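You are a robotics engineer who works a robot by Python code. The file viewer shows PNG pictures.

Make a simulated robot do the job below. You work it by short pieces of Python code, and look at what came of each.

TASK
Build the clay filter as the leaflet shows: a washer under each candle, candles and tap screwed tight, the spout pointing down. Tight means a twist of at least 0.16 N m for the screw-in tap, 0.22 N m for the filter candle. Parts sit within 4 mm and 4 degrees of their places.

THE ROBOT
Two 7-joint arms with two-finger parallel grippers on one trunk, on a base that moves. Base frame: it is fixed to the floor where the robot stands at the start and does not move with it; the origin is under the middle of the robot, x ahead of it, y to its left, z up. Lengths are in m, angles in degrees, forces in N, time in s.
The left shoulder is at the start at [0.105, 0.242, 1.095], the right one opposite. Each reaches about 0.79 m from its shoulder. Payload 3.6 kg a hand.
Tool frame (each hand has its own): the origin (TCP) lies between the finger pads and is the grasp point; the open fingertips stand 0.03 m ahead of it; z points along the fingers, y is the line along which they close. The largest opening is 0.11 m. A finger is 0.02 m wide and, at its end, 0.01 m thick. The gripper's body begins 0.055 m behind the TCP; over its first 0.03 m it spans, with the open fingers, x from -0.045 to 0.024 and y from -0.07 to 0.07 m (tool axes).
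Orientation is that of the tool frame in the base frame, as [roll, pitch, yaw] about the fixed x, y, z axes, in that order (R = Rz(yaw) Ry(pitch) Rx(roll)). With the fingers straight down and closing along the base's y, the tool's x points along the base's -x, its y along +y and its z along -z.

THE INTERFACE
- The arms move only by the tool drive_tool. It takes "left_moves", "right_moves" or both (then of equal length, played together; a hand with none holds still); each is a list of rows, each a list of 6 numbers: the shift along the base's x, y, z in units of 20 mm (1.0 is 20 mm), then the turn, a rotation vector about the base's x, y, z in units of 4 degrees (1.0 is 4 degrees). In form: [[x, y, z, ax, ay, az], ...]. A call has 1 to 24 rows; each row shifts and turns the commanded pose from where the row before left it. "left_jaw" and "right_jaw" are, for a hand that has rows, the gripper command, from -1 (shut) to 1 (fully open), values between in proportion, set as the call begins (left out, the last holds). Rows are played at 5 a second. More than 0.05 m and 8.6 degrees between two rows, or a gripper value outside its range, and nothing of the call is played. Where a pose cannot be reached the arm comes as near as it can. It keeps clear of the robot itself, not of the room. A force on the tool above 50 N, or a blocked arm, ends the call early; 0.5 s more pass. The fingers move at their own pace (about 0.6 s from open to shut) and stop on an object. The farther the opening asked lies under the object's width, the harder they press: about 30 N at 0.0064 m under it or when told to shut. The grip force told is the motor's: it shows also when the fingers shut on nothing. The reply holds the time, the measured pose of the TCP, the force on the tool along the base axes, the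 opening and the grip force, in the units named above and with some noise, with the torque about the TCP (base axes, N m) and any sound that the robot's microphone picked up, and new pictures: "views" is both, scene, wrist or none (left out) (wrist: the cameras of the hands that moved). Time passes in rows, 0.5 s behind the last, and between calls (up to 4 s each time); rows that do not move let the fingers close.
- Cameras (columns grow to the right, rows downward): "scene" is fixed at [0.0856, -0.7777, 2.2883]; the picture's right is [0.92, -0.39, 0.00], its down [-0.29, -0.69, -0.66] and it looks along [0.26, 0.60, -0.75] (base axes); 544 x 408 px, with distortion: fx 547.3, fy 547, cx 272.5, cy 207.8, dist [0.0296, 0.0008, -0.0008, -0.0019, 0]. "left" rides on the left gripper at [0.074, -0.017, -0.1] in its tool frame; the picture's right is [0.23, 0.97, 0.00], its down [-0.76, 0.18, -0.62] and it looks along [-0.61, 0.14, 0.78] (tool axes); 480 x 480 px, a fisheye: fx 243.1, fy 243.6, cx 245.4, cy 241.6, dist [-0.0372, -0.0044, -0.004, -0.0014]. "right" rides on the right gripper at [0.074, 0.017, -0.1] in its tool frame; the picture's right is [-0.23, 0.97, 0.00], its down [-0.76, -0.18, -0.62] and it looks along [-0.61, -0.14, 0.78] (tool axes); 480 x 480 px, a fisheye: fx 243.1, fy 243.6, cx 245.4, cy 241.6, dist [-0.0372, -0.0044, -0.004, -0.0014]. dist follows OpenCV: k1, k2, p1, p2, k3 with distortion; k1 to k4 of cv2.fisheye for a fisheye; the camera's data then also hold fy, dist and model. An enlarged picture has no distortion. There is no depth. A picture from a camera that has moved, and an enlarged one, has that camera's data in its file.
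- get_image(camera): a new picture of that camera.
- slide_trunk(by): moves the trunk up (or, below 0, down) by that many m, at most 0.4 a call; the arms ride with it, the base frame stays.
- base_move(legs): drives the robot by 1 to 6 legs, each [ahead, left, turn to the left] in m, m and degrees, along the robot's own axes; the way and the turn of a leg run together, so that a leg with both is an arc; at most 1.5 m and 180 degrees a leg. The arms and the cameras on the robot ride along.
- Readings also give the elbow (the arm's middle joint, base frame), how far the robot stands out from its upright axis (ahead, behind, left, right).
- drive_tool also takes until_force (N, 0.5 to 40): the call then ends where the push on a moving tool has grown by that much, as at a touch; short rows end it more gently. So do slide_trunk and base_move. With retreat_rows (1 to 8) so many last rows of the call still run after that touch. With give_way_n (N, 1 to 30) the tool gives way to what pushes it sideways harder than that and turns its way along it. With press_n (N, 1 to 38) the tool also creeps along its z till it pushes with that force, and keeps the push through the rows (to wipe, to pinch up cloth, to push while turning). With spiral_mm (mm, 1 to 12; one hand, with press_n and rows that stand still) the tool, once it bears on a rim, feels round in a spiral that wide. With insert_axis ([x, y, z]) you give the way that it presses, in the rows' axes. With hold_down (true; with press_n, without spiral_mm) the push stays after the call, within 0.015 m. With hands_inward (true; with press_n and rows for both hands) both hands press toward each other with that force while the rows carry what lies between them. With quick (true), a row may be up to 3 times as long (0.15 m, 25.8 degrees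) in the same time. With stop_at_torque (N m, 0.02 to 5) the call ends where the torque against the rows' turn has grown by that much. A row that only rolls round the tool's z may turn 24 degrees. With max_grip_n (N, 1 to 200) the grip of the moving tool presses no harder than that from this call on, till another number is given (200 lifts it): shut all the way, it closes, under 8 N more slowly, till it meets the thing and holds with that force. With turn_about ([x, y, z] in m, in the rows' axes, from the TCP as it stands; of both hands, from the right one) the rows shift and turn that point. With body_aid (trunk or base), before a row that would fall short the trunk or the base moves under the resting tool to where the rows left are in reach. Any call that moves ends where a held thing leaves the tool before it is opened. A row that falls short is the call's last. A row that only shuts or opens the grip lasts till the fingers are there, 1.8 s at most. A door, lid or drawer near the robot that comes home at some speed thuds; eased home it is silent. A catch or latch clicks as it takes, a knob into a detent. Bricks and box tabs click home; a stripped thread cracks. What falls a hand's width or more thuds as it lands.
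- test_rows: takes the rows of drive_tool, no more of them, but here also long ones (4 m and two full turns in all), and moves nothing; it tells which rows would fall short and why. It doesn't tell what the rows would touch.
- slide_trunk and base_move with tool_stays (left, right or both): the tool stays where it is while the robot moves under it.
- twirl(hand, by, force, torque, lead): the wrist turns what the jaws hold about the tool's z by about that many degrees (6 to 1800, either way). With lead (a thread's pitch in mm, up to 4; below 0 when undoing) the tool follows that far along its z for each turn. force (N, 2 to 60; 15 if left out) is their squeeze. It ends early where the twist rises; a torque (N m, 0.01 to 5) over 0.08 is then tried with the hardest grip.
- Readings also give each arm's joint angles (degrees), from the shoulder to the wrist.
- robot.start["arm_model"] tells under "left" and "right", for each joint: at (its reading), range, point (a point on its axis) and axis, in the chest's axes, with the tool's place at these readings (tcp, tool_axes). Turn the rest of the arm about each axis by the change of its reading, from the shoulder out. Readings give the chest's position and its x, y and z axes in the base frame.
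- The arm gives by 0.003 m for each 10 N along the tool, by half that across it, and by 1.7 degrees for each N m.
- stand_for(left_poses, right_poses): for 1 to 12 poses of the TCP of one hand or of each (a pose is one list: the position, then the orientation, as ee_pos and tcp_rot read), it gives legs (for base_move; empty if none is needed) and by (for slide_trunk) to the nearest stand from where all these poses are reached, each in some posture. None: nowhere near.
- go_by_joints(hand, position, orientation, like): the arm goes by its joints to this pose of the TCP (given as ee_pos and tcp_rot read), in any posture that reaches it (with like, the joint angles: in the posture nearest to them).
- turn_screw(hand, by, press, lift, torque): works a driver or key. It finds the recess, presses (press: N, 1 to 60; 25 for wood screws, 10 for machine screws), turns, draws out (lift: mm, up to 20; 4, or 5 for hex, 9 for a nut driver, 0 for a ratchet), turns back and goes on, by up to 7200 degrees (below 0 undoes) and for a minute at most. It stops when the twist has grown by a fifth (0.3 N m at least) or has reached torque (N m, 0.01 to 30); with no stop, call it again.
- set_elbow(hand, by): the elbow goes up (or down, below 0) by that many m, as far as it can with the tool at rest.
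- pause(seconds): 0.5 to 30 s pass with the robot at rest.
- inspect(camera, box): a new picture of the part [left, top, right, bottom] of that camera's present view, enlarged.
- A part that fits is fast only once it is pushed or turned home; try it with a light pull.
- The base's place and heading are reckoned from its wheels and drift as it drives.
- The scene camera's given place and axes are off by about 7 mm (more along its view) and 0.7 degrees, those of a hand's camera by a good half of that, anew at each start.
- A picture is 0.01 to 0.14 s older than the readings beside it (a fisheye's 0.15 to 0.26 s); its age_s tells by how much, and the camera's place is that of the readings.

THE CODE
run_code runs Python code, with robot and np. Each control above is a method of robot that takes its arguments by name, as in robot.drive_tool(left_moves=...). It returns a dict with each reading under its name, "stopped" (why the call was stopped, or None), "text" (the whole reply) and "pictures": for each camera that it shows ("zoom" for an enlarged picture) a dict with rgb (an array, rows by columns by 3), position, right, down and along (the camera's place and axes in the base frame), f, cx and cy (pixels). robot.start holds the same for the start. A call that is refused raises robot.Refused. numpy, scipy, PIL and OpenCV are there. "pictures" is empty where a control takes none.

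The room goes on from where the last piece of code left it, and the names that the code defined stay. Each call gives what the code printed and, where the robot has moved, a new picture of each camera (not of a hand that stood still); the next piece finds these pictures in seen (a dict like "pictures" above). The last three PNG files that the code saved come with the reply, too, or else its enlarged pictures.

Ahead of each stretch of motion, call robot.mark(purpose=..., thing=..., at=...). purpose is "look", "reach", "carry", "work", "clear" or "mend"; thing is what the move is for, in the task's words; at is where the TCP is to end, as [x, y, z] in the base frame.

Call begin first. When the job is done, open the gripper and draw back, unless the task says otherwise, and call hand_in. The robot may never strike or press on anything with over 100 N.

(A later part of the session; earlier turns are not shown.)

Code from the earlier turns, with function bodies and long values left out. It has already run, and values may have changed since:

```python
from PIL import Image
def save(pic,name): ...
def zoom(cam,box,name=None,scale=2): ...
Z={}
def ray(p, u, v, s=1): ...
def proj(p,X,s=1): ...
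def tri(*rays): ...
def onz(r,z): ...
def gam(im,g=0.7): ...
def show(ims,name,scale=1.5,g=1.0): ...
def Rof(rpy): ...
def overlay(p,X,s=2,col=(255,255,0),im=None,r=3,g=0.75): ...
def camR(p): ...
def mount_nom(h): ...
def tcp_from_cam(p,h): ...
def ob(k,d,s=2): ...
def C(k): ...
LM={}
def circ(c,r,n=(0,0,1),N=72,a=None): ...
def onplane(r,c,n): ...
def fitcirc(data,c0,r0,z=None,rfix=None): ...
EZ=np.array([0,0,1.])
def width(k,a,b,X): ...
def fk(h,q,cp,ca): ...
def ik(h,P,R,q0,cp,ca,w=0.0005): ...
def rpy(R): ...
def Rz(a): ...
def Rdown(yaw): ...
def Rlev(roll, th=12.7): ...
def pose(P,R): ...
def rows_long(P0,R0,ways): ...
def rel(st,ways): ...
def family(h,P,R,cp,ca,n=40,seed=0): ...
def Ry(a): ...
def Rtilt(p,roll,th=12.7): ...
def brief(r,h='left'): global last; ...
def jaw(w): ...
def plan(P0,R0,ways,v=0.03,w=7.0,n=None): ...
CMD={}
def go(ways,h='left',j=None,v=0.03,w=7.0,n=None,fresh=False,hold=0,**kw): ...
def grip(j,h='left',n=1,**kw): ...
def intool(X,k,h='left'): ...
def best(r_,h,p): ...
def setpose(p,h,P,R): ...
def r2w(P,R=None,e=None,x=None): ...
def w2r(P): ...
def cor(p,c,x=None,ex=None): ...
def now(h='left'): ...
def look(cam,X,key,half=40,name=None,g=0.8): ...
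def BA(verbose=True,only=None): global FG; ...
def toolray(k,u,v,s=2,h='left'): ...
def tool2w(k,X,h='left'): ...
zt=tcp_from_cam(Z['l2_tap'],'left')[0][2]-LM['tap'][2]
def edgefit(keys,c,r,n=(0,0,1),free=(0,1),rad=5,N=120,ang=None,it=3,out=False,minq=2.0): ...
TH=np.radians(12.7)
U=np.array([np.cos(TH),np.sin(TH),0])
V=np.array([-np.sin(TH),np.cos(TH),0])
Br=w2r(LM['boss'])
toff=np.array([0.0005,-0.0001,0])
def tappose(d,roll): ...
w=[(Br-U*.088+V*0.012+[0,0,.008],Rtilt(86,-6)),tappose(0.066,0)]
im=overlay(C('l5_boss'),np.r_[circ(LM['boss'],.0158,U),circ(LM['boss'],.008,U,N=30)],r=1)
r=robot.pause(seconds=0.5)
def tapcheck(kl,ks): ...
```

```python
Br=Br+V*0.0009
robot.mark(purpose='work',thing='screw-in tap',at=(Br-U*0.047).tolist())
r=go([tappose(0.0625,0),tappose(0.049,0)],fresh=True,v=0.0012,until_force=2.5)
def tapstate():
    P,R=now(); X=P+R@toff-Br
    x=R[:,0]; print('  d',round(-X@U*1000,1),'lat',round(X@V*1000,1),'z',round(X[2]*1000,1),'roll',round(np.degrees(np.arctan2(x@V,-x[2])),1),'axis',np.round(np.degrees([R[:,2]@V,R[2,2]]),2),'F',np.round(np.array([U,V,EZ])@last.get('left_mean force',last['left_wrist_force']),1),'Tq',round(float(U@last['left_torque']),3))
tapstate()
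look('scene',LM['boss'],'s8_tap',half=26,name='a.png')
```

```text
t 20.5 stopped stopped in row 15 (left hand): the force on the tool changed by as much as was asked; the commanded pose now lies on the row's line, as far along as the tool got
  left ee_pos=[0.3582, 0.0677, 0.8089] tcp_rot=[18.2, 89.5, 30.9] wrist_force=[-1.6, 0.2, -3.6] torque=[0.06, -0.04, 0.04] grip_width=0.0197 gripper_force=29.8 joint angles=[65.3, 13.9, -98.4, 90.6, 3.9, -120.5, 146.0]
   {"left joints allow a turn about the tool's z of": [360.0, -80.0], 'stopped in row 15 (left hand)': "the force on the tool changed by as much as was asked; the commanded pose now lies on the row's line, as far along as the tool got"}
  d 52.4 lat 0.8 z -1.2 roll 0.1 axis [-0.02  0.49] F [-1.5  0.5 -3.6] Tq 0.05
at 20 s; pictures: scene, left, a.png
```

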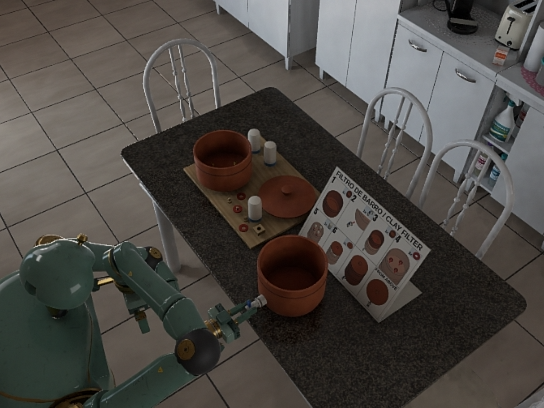

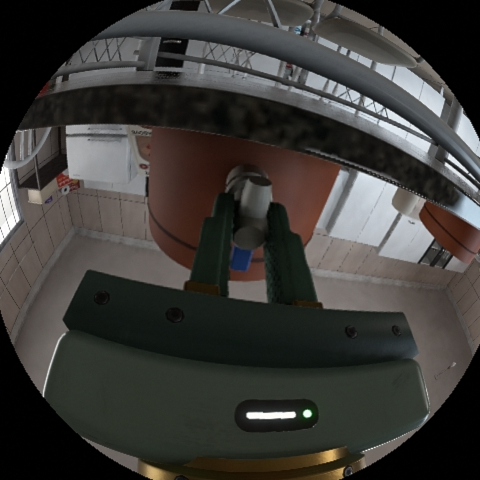

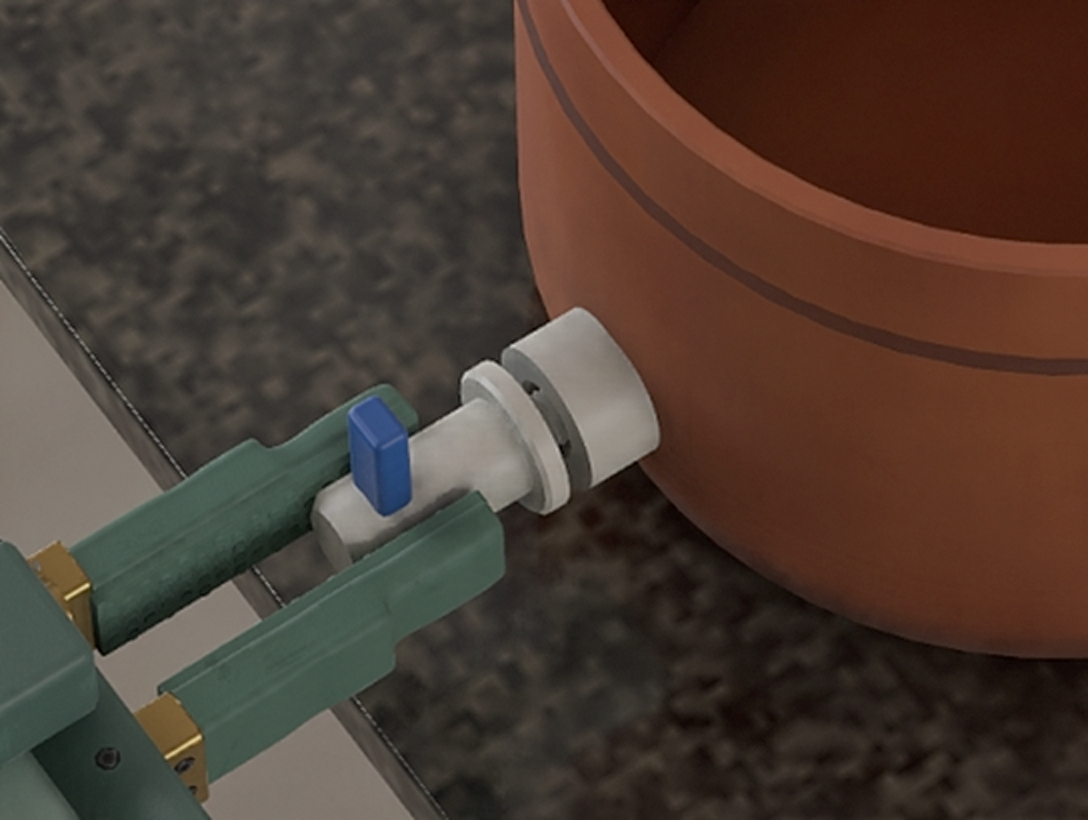

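```python
def turn(deg,step=12,lead=0.002,shift=np.zeros(3),hold=2,ax=None,**kw):
    ax=U if ax is None else ax
    N=int(np.ceil(abs(deg)/step+1)); wt=np.minimum(1,np.minimum((np.arange(N)+1)/2,(N-np.arange(N))/2)); wt/=wt.sum()
    ws=np.zeros(N); ws[:min(3,N)]=1/min(3,N)
    rows=[[float(x) for x in np.r_[(ax*lead*deg/360*a+shift*b)/.02,ax*deg*a/4]] for a,b in zip(wt,ws)]+[[0.]*6]*hold
    r=robot.drive_tool(left_moves=rows,**kw); brief(r); CMD['left']=now(); return r
try:
    r=turn(180,step=12,shift=np.array([0,0,-.0006]),hold=3,stop_at_torque=0.12)
except robot.Refused as e:
    print(e); r=turn(160,step=8.4,shift=np.array([0,0,-.0006]),hold=3,stop_at_torque=0.12)
tapstate()
look('scene',LM['boss'],'s9_tap',half=26,name='a.png'); look('left',LM['boss'],'l9_boss',half=45,name='b.png')
```

```text
t 24.3 stopped None
  left ee_pos=[0.357, 0.0675, 0.81] tcp_rot=[-125.8, -89.6, -41.5] wrist_force=[-1.8, 0.4, -3.8] torque=[0.06, -0.31, -0.3] grip_width=0.0197 gripper_force=29.5 joint angles=[87.8, 4.6, -127.9, 91.0, 44.3, -136.4, 0.2]
   {'left_mean force': [-1.37, -0.2, -1.85], 'right_mean force': [-0.32, 0.02, 0.2], "left joints allow a turn about the tool's z of": [190.0, -260.0]}
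  d 52.3 lat 1.4 z -0.2 roll -179.7 axis [-0.02 -0.23] F [-1.4  0.1 -1.8] Tq -0.01
at 24 s; pictures: scene, left, a.png, b.png
```

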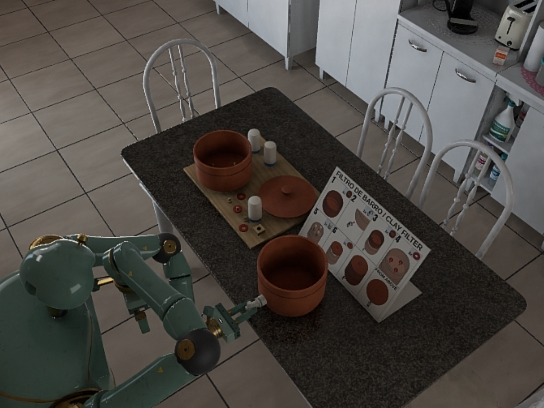

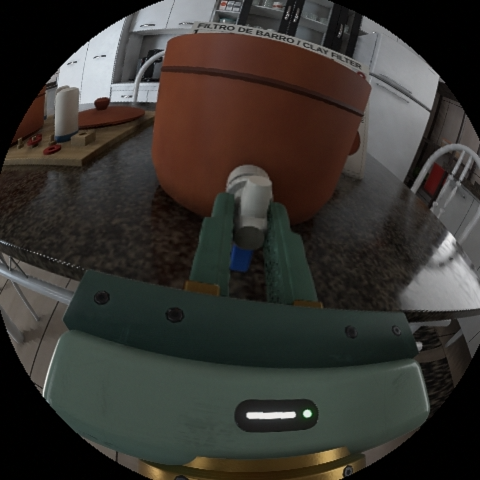

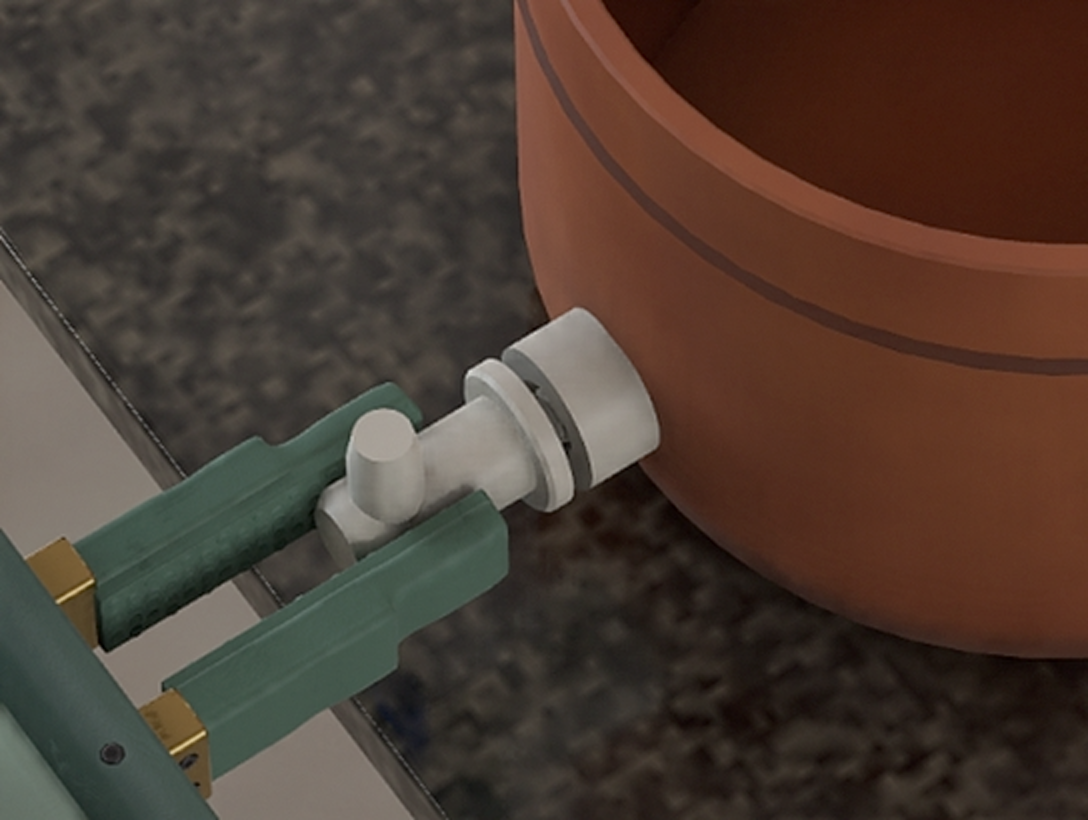

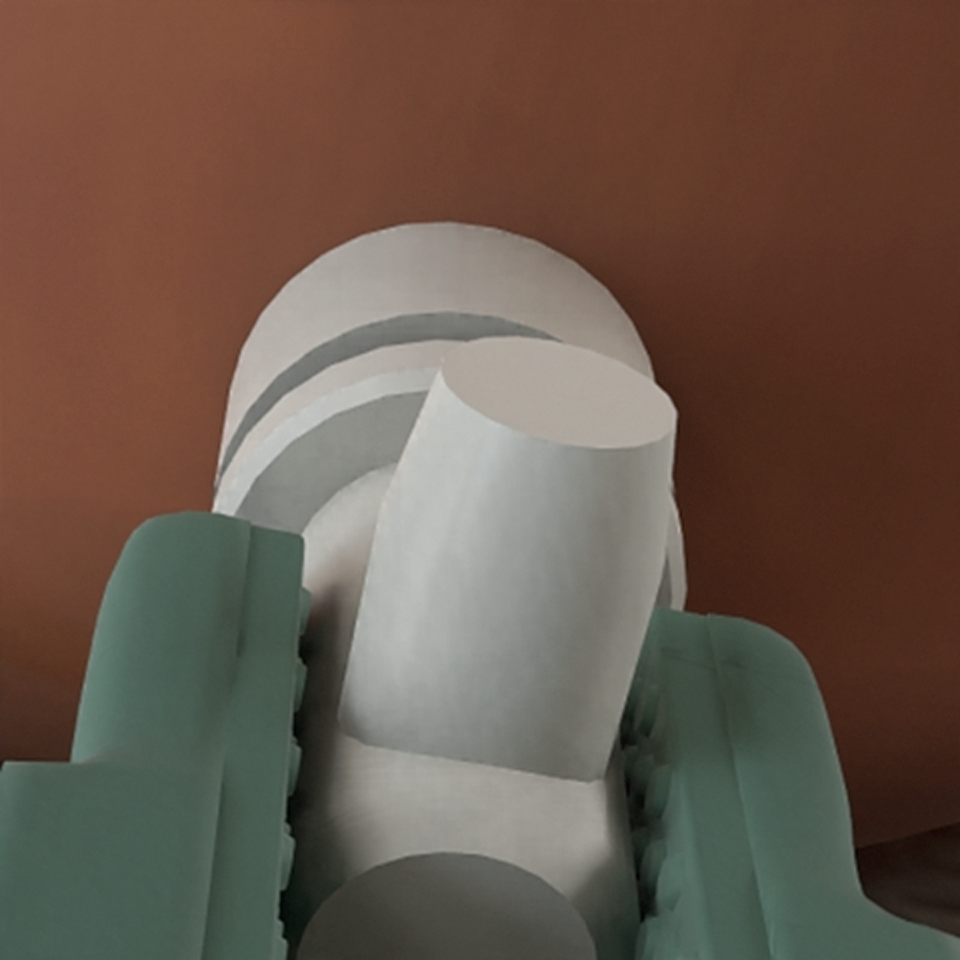

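```python
def turn(deg,step=12,lead=0.002,shift=np.zeros(3),tilt=np.zeros(3),hold=2,ax=None,**kw):
    ax=U if ax is None else ax
    N=int(np.ceil(abs(deg)/step+1)); wt=np.minimum(1,np.minimum((np.arange(N)+1)/2,(N-np.arange(N))/2)); wt/=wt.sum()
    ws=np.zeros(N); ws[:min(3,N)]=1/min(3,N)
    rows=np.array([np.r_[(ax*lead*deg/360*a+shift*b)/.02,ax*deg*a/4] for a,b in zip(wt,ws)]); rows[0,3:]+=np.array(tilt)/4
    r=robot.drive_tool(left_moves=rows.tolist()+[[0.]*6]*hold,**kw); brief(r); CMD['left']=now(); return r
TH=np.radians(12.3); U=np.array([np.cos(TH),np.sin(TH),0]); V=np.array([-np.sin(TH),np.cos(TH),0])
r=turn(180,step=12,tilt=-0.3*V-0.4*EZ,shift=np.array([0,0,.0003]),hold=3,stop_at_torque=0.12)
tapstate(); print(last['left_elbow'])
look('scene',LM['boss'],'s10_tap',half=26,name='a.png'); look('left',LM['boss'],'l10_boss',half=45,name='b.png')
```

```text
t 28.2 stopped None
  left ee_pos=[0.3581, 0.0671, 0.8111] tcp_rot=[81.1, 89.7, 93.3] wrist_force=[-1.8, -2.6, 0.3] torque=[0.01, -0.11, 0.0] grip_width=0.0197 gripper_force=29.9 joint angles=[95.4, -2.7, -139.6, 90.6, 57.4, -135.7, -168.1]
   {'left_mean force': [-2.62, -1.81, 0.21], 'right_mean force': [-0.37, -0.15, 0.17], "left joints allow a turn about the tool's z of": [10.0, -360.0]}
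  d 51.0 lat 0.2 z -0.6 roll 0.2 axis [-0.04  0.05] F [-2.9 -1.2  0.2] Tq -0.014
[0.1876, 0.2154, 1.0293]
at 28 s; pictures: scene, left, a.png, b.png
```

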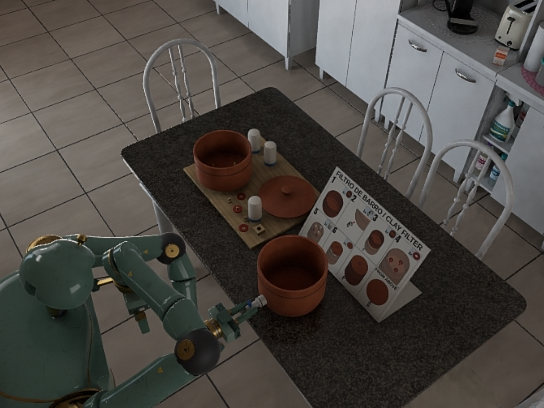

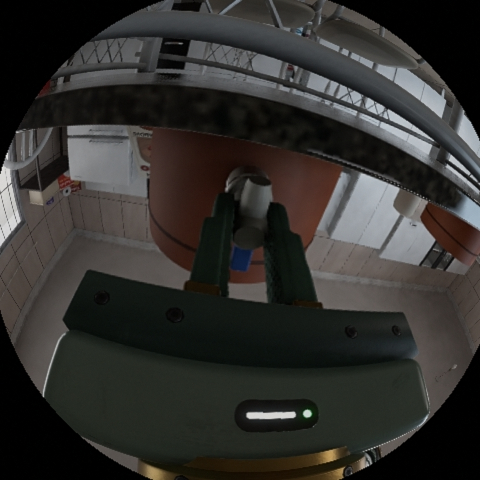

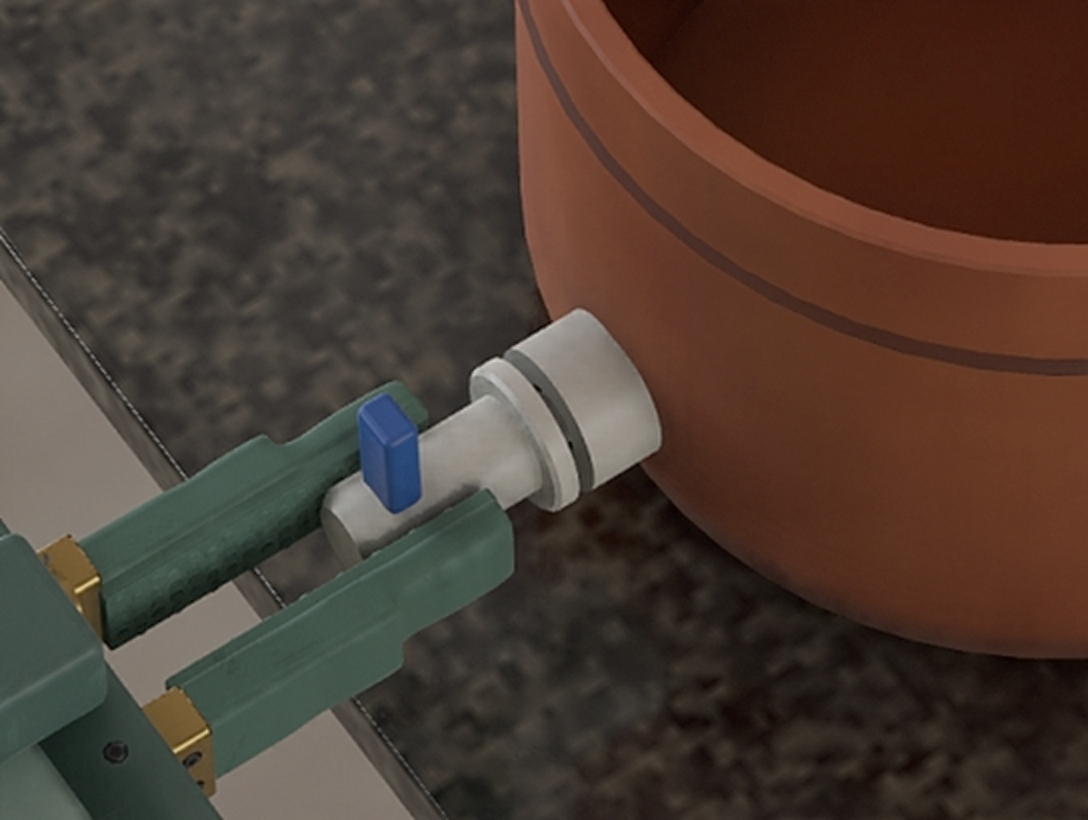

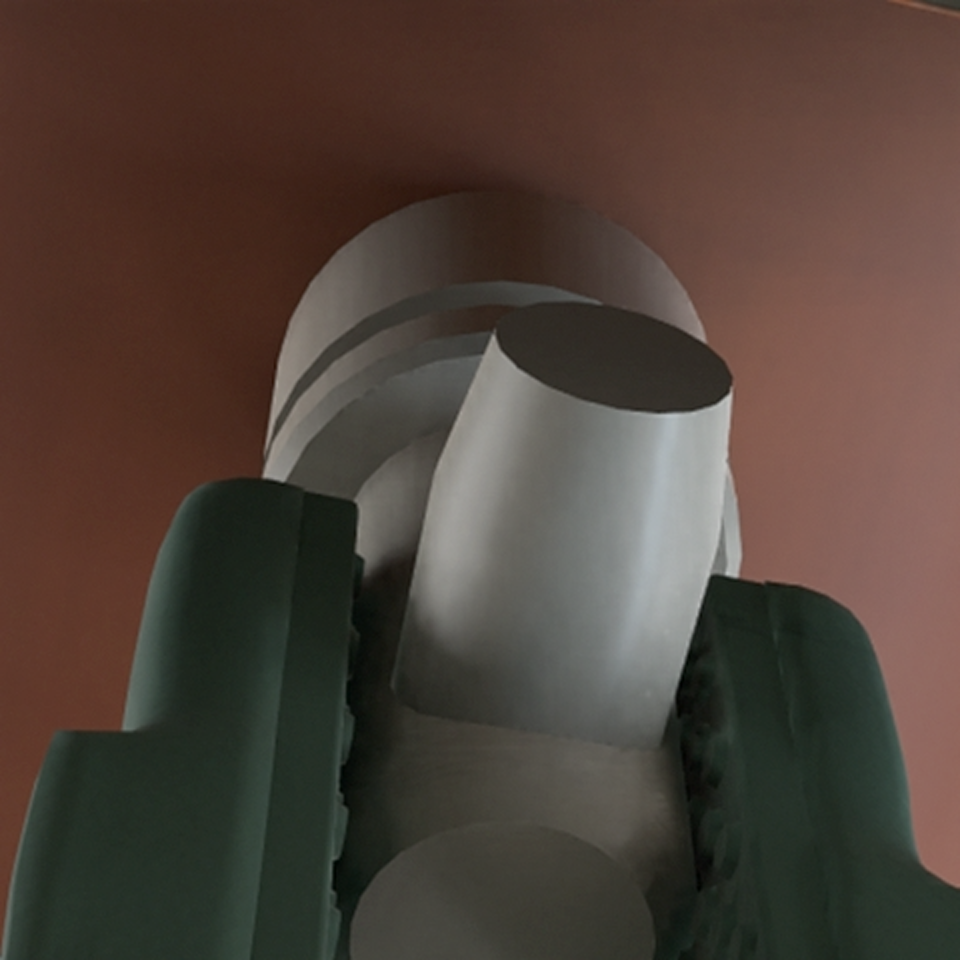

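```python
P1,R1=now()
w=[(P1-U*.034,R1)]+[(P1-U*.034,R1@Rz(-a)) for a in (120,240,360)]+[(P1,R1)]+[(P1,R1@Rz(a)) for a in (120,240,359)]
print(robot.test_rows(left_moves=rows_long(P1,R1,w))['text'])
```

```text
every row is in reach
at 28 s; pictures: scene
```

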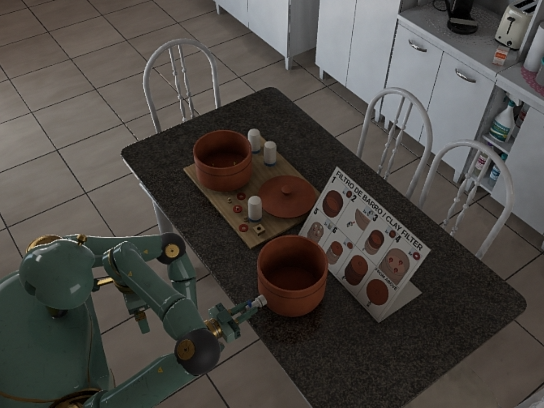

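```python
def rw(d=(0,0,0),a=(0,0,0)): return [float(x) for x in np.r_[np.array(d)/.02,np.array(a)/4]]
def regrip(back=360):
    P1,R1=now(); ax=R1[:,2]; A=P1+R1@toff
    n=int(np.ceil(back/22.5))
    rows=[rw()]+[rw(-ax*d) for d in(.008,.014,.012)]+[rw(a=-ax*back/n)]*n
    r=robot.drive_tool(left_moves=rows,left_jaw=jaw(.034)); brief(r)
    if r['stopped']: return
    go([(A,R1@Rz(-back))],fresh=True,v=0.012,hold=1)
regrip(); tapstate()
look('left',r2w(CMD['left'][0]+U*.015),'l11_tap',half=60,name='b.png')
im=overlay(C('l11_tap'),tool2w('l11_tap',np.r_[circ([0,0,zt+.045],.0157,N=36),circ([0,0,zt],.0078,N=24),circ([0.028,0,zt+.0117],.0055,n=(1,0,0),N=24)]),r=1); Image.fromarray(im).save('b.png')
```

```text
t 32.9 stopped None
  left ee_pos=[0.327, 0.0617, 0.8103] tcp_rot=[-89.0, 89.7, -76.7] wrist_force=[1.2, 0.2, -0.3] torque=[0.03, -0.05, 0.01] grip_width=0.0337 gripper_force=0.0 joint angles=[33.6, 9.3, -62.9, 95.2, -39.6, -90.8, 111.0]
   {"left joints allow a turn about the tool's z of": [360.0, -80.0]}
t 34.4 stopped None
  left ee_pos=[0.3587, 0.0671, 0.8107] tcp_rot=[96.8, 89.2, 108.7] wrist_force=[-0.4, -0.5, -0.1] torque=[0.05, -0.01, -0.01] grip_width=0.0337 gripper_force=0.0 joint angles=[37.1, 9.3, -61.6, 91.0, -38.3, -86.7, 110.0]
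   {"left joints allow a turn about the tool's z of": [360.0, -80.0]}
  err mm: read [ 0.2 -0.6  0.6] cam [-1.8 -0.7  0.4] deg [ 0.37  0.27 -0.34]
  d 51.6 lat -0.4 z -0.8 roll 0.7 axis [-0.41 -0.12] F [-0.5 -0.4 -0.1] Tq 0.047
at 34 s; pictures: scene, left, b.png
```

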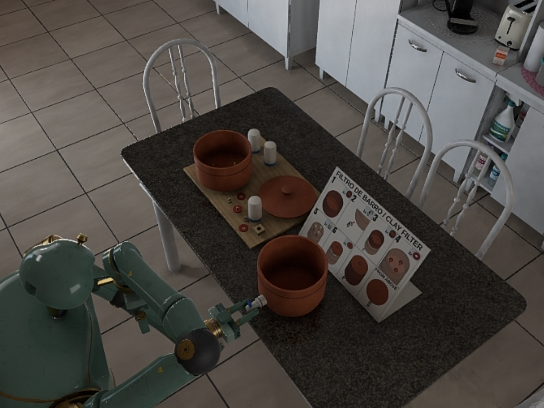

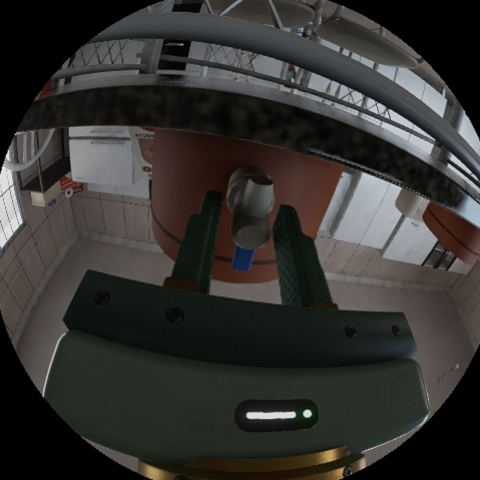

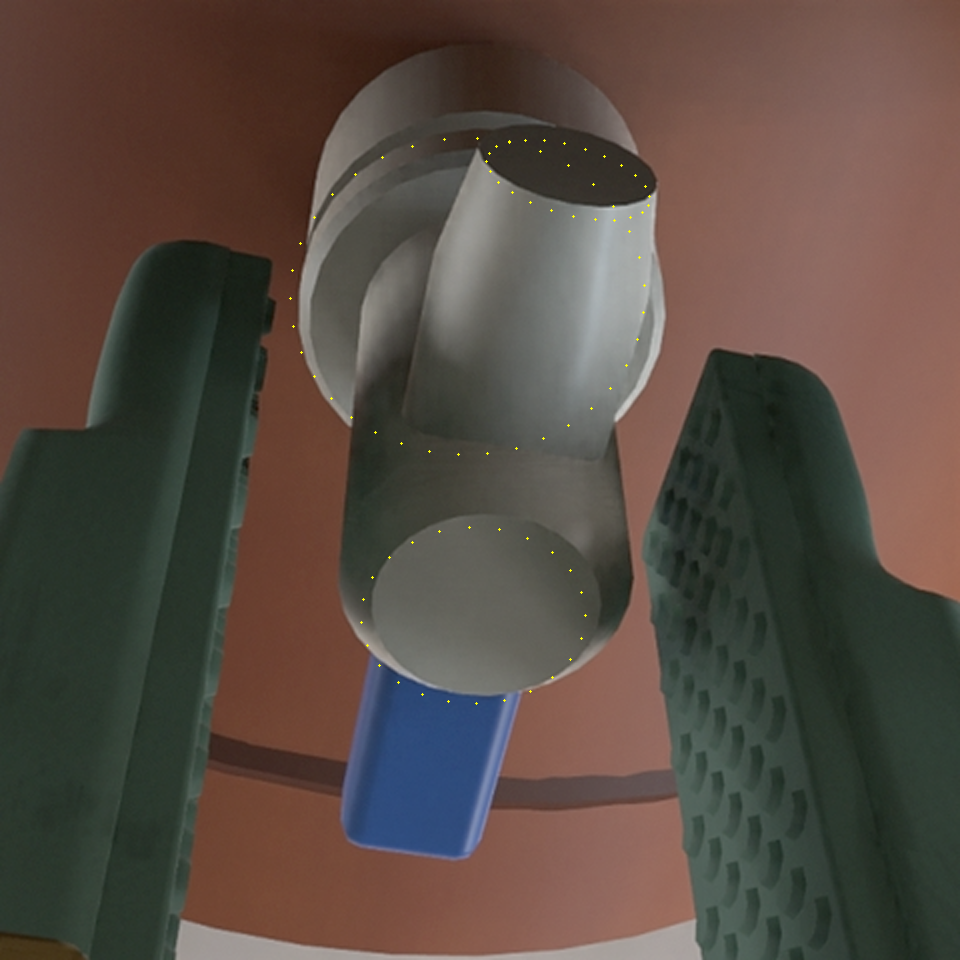

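```python
r=robot.drive_tool(left_moves=[rw(V*.0007+U*.0008-EZ*.0003,EZ*0.3),rw(),rw()],left_jaw=-1); brief(r); toff=np.zeros(3); tapstate()
r=turn(270,step=14,lead=.0016,hold=2,stop_at_torque=0.1)
tapstate(); print(last['left_elbow'])
look('scene',LM['boss'],'s12_tap',half=26,name='a.png'); look('left',LM['boss'],'l12_boss',half=45,name='b.png')
```

```text
t 35.1 stopped None
  left ee_pos=[0.3586, 0.0672, 0.8082] tcp_rot=[99.4, 89.2, 111.8] wrist_force=[-0.7, 0.3, -0.2] torque=[0.01, 0.0, -0.08] grip_width=0.0193 gripper_force=29.9 joint angles=[37.1, 8.9, -61.4, 90.6, -38.4, -87.0, 110.1]
   {'left_mean force': [-0.28, 1.19, 0.05], 'right_mean force': [0.17, 0.02, 0.16], "left joints allow a turn about the tool's z of": [360.0, -80.0]}
  d 51.1 lat -0.4 z -1.0 roll 0.7 axis [ 0.05 -0.09] F [-0.   1.2  0. ] Tq 0.01
t 39.8 stopped None
  left ee_pos=[0.3594, 0.0667, 0.8093] tcp_rot=[-89.8, 1.2, -77.7] wrist_force=[-1.4, -3.9, 2.5] torque=[-0.01, -0.1, 0.0] grip_width=0.0194 gripper_force=30.3 joint angles=[80.7, 9.3, -118.1, 90.5, 29.7, -131.6, -103.1]
   {'left_mean force': [-0.93, -4.39, 2.04], 'right_mean force': [0.16, -0.18, -0.35], "left joints allow a turn about the tool's z of": [100.0, -350.0]}
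  d 49.9 lat -0.3 z -0.7 roll -88.8 axis [-0.01  0.13] F [-1.8 -4.1  2. ] Tq -0.031
[0.1677, 0.2747, 0.9599]
at 40 s; pictures: scene, left, a.png, b.png
```

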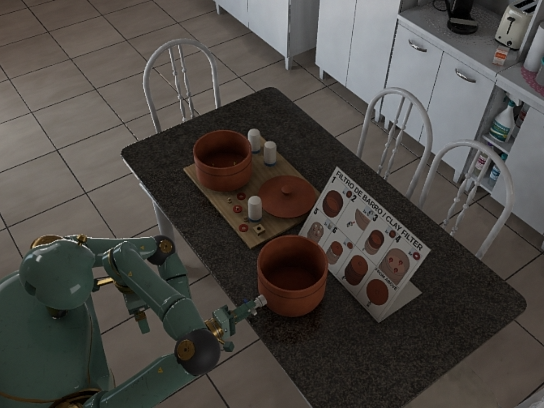

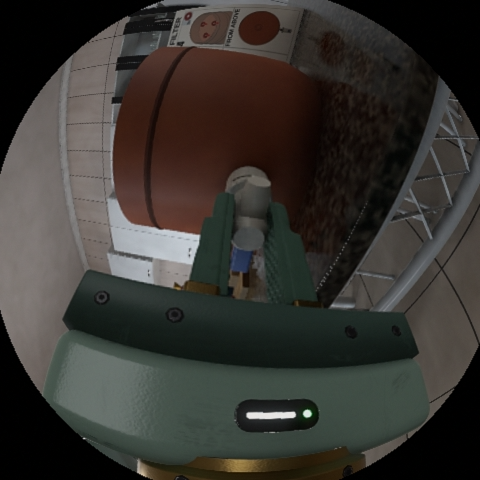

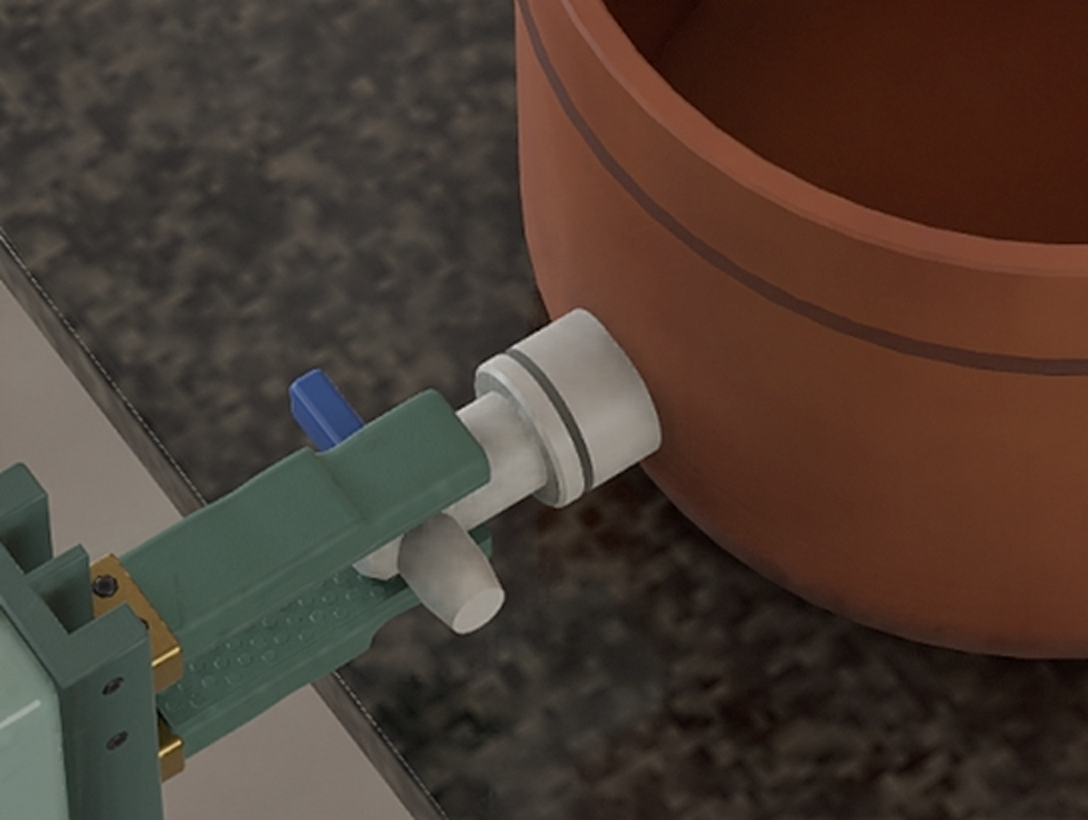

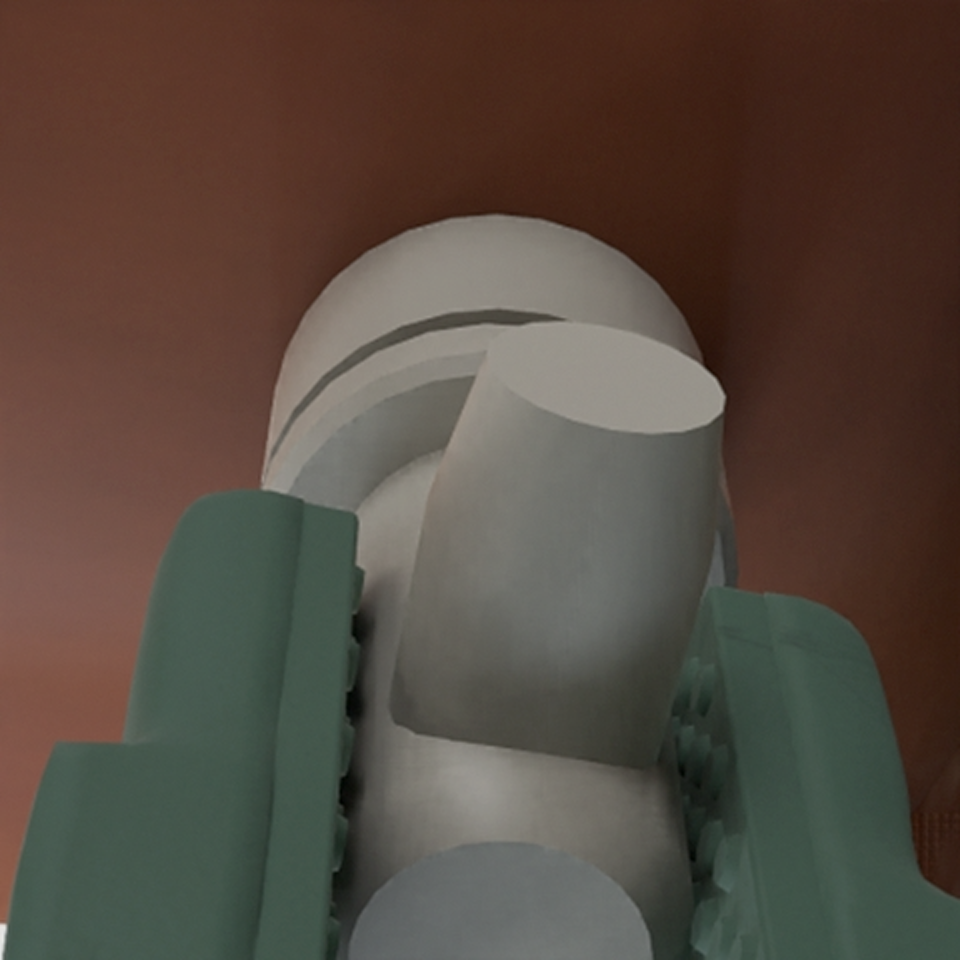

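```python
r=turn(89,step=9,lead=.002,shift=-V*.0004+EZ*.0002,hold=2,stop_at_torque=0.12)
tapstate()
look('scene',LM['boss'],'s13_tap',half=26,name='a.png'); look('left',LM['boss'],'l13_boss',half=45,name='b.png')
```

```text
t 42.5 stopped None
  left ee_pos=[0.3602, 0.0698, 0.8091] tcp_rot=[27.4, 90.0, 39.7] wrist_force=[-3.7, -0.8, -0.4] torque=[-0.04, 0.03, -0.03] grip_width=0.0194 gripper_force=29.9 joint angles=[95.3, -2.5, -139.3, 90.4, 56.7, -135.3, -168.4]
   {'left_mean force': [-3.93, -0.08, -0.17], 'right_mean force': [0.36, -0.19, -0.07], "left joints allow a turn about the tool's z of": [10.0, -360.0]}
  d 49.4 lat 0.9 z -1.0 roll -0.0 axis [0.01 0.03] F [-3.9  0.8 -0.2] Tq -0.033
at 43 s; pictures: scene, left, a.png, b.png
```

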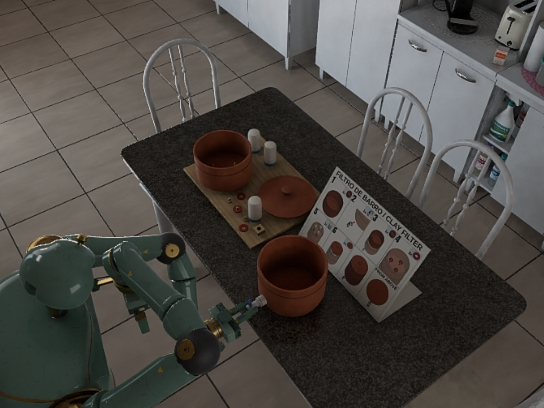

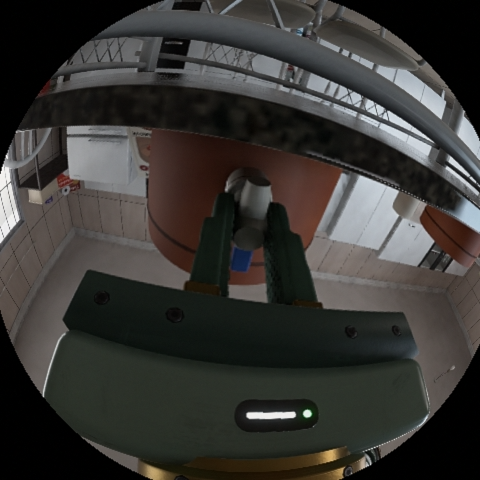

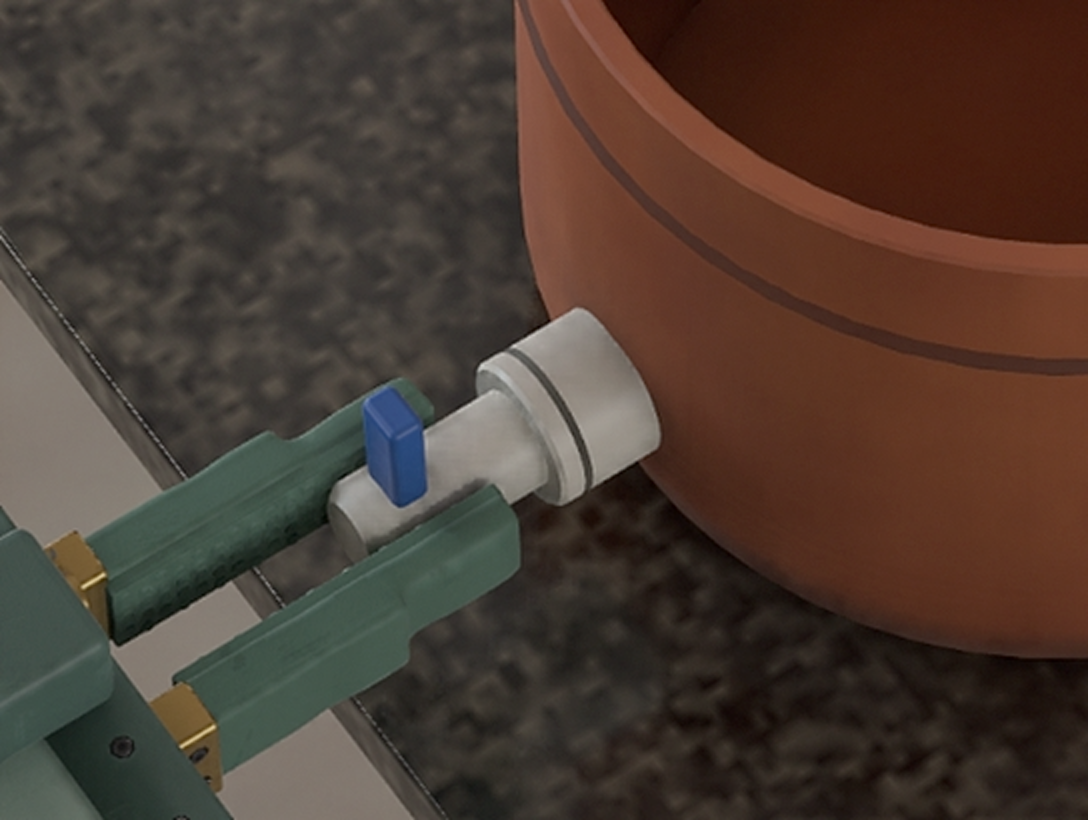

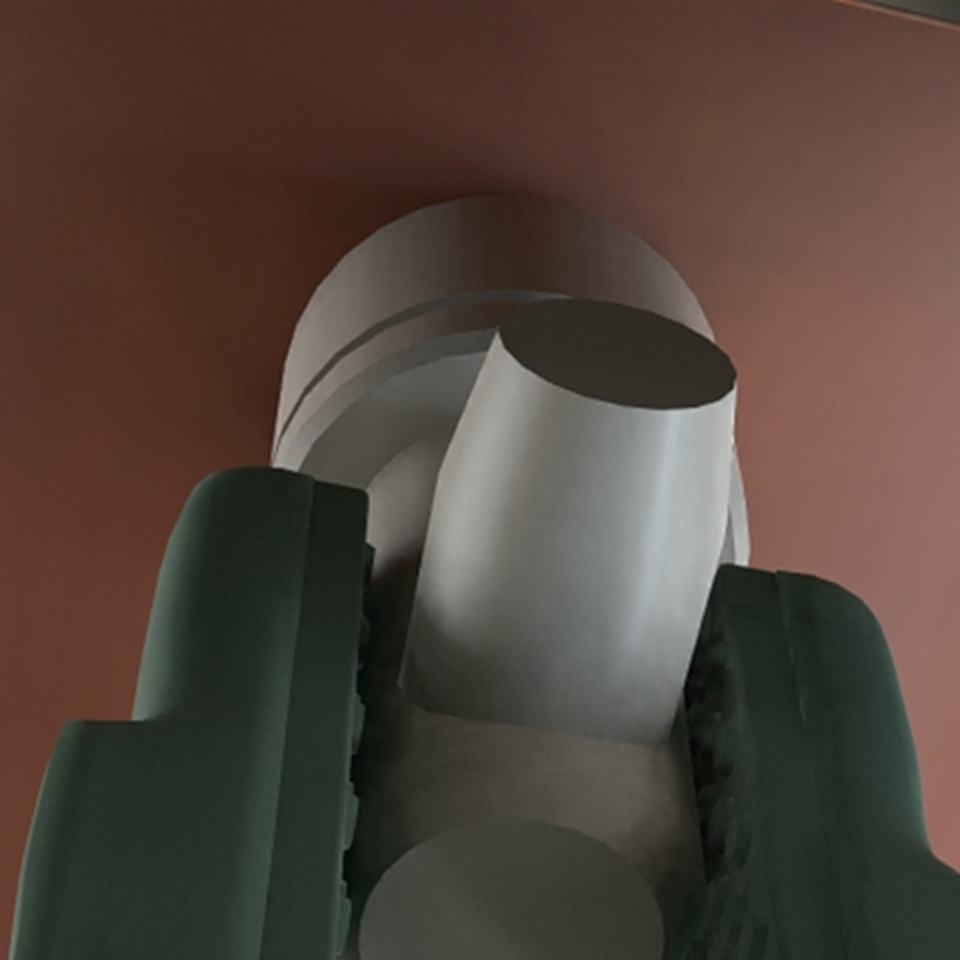

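```python
regrip(); tapstate()
look('left',r2w(CMD['left'][0]+U*.015),'l14_tap',half=60)
im=overlay(C('l14_tap'),tool2w('l14_tap',np.r_[circ([0,0,zt+.045],.0157,N=36),circ([0,0,zt],.0078,N=24),circ([0.028,0,zt+.0117],.0055,n=(1,0,0),N=24)]),r=1); Image.fromarray(im).save('b.png')
```

```text
t 47.2 stopped None
  left ee_pos=[0.3278, 0.06, 0.8097] tcp_rot=[-82.2, 89.4, -70.0] wrist_force=[-0.9, 0.3, 0.0] torque=[0.02, 0.0, 0.0] grip_width=0.0346 gripper_force=0.0 joint angles=[33.8, 9.3, -63.1, 95.0, -39.6, -90.8, 111.5]
   {"left joints allow a turn about the tool's z of": [360.0, -70.0]}
t 48.7 stopped None
  left ee_pos=[0.3608, 0.0684, 0.8094] tcp_rot=[175.6, 89.8, -172.1] wrist_force=[0.3, -0.5, 0.2] torque=[0.0, 0.01, -0.01] grip_width=0.0346 gripper_force=0.1 joint angles=[37.4, 9.1, -61.2, 90.4, -38.1, -86.7, 110.7]
   {"left joints allow a turn about the tool's z of": [360.0, -80.0]}
  err mm: read [ 0.9 -0.3 -0.3] cam [-0.6 -0.4  1.2] deg [-0.07  0.28  0.02]
  d 48.4 lat 0.7 z -0.9 roll 0.0 axis [ 0.03 -0.23] F [ 0.2 -0.6  0.2] Tq 0.002
at 49 s; pictures: scene, left, b.png
```

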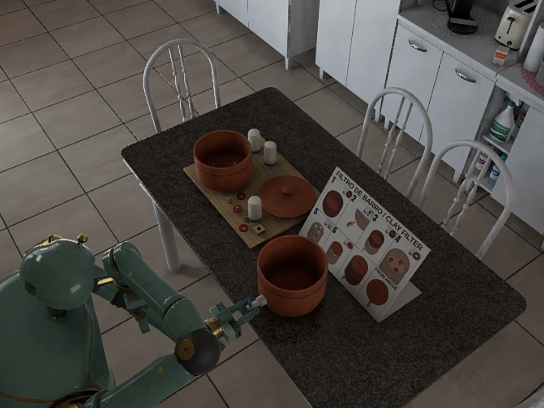

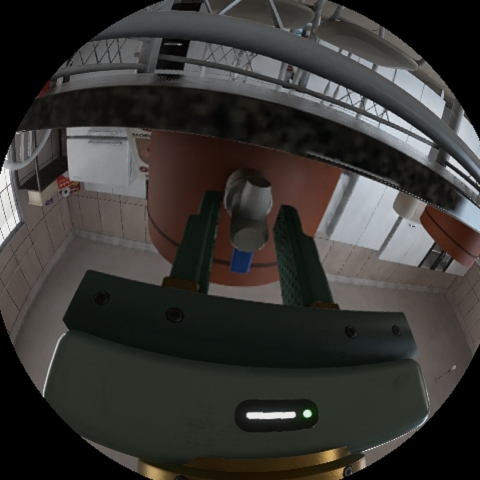

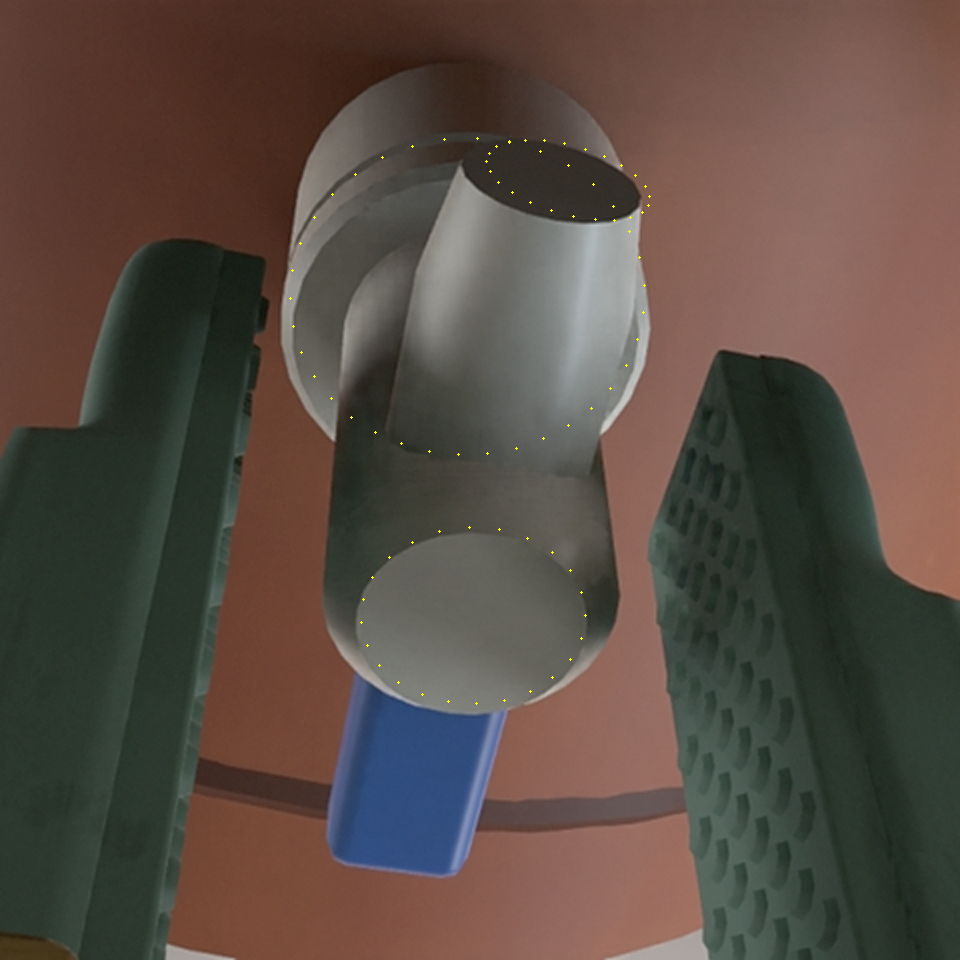

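```python
r=grip(-1,n=2)
r=turn(285,step=14,lead=.0017,hold=2,stop_at_torque=0.1)
tapstate()
look('left',r2w(CMD['left'][0]+U*.015),'l15_tap',half=60,name='b.png')
```

```text
t 49.5 stopped None
  left ee_pos=[0.361, 0.0686, 0.8091] tcp_rot=[111.9, 89.7, 124.2] wrist_force=[2.3, 1.8, 0.5] torque=[0.02, 0.03, 0.03] grip_width=0.0195 gripper_force=29.8 joint angles=[37.5, 9.1, -61.3, 90.3, -38.2, -86.7, 110.6]
   {'left_mean force': [0.83, 0.42, 0.41], 'right_mean force': [-0.08, -0.33, 0.04], "left joints allow a turn about the tool's z of": [360.0, -80.0]}
t 54.6 stopped None
  left ee_pos=[0.3628, 0.069, 0.809] tcp_rot=[-90.0, 15.4, -78.0] wrist_force=[2.2, -2.2, 1.0] torque=[-0.03, -0.06, -0.04] grip_width=0.0195 gripper_force=30.7 joint angles=[83.9, 7.8, -122.4, 90.3, 34.4, -132.0, -113.0]
   {'left_mean force': [1.83, -3.62, 0.7], 'right_mean force': [0.3, 0.32, -0.08], "left joints allow a turn about the tool's z of": [80.0, -360.0]}
  d 47.6 lat 0.2 z -0.4 roll -74.6 axis [-0.31 -0.03] F [ 1.  -3.9  0.7] Tq -0.042
at 55 s; pictures: scene, left, b.png
```

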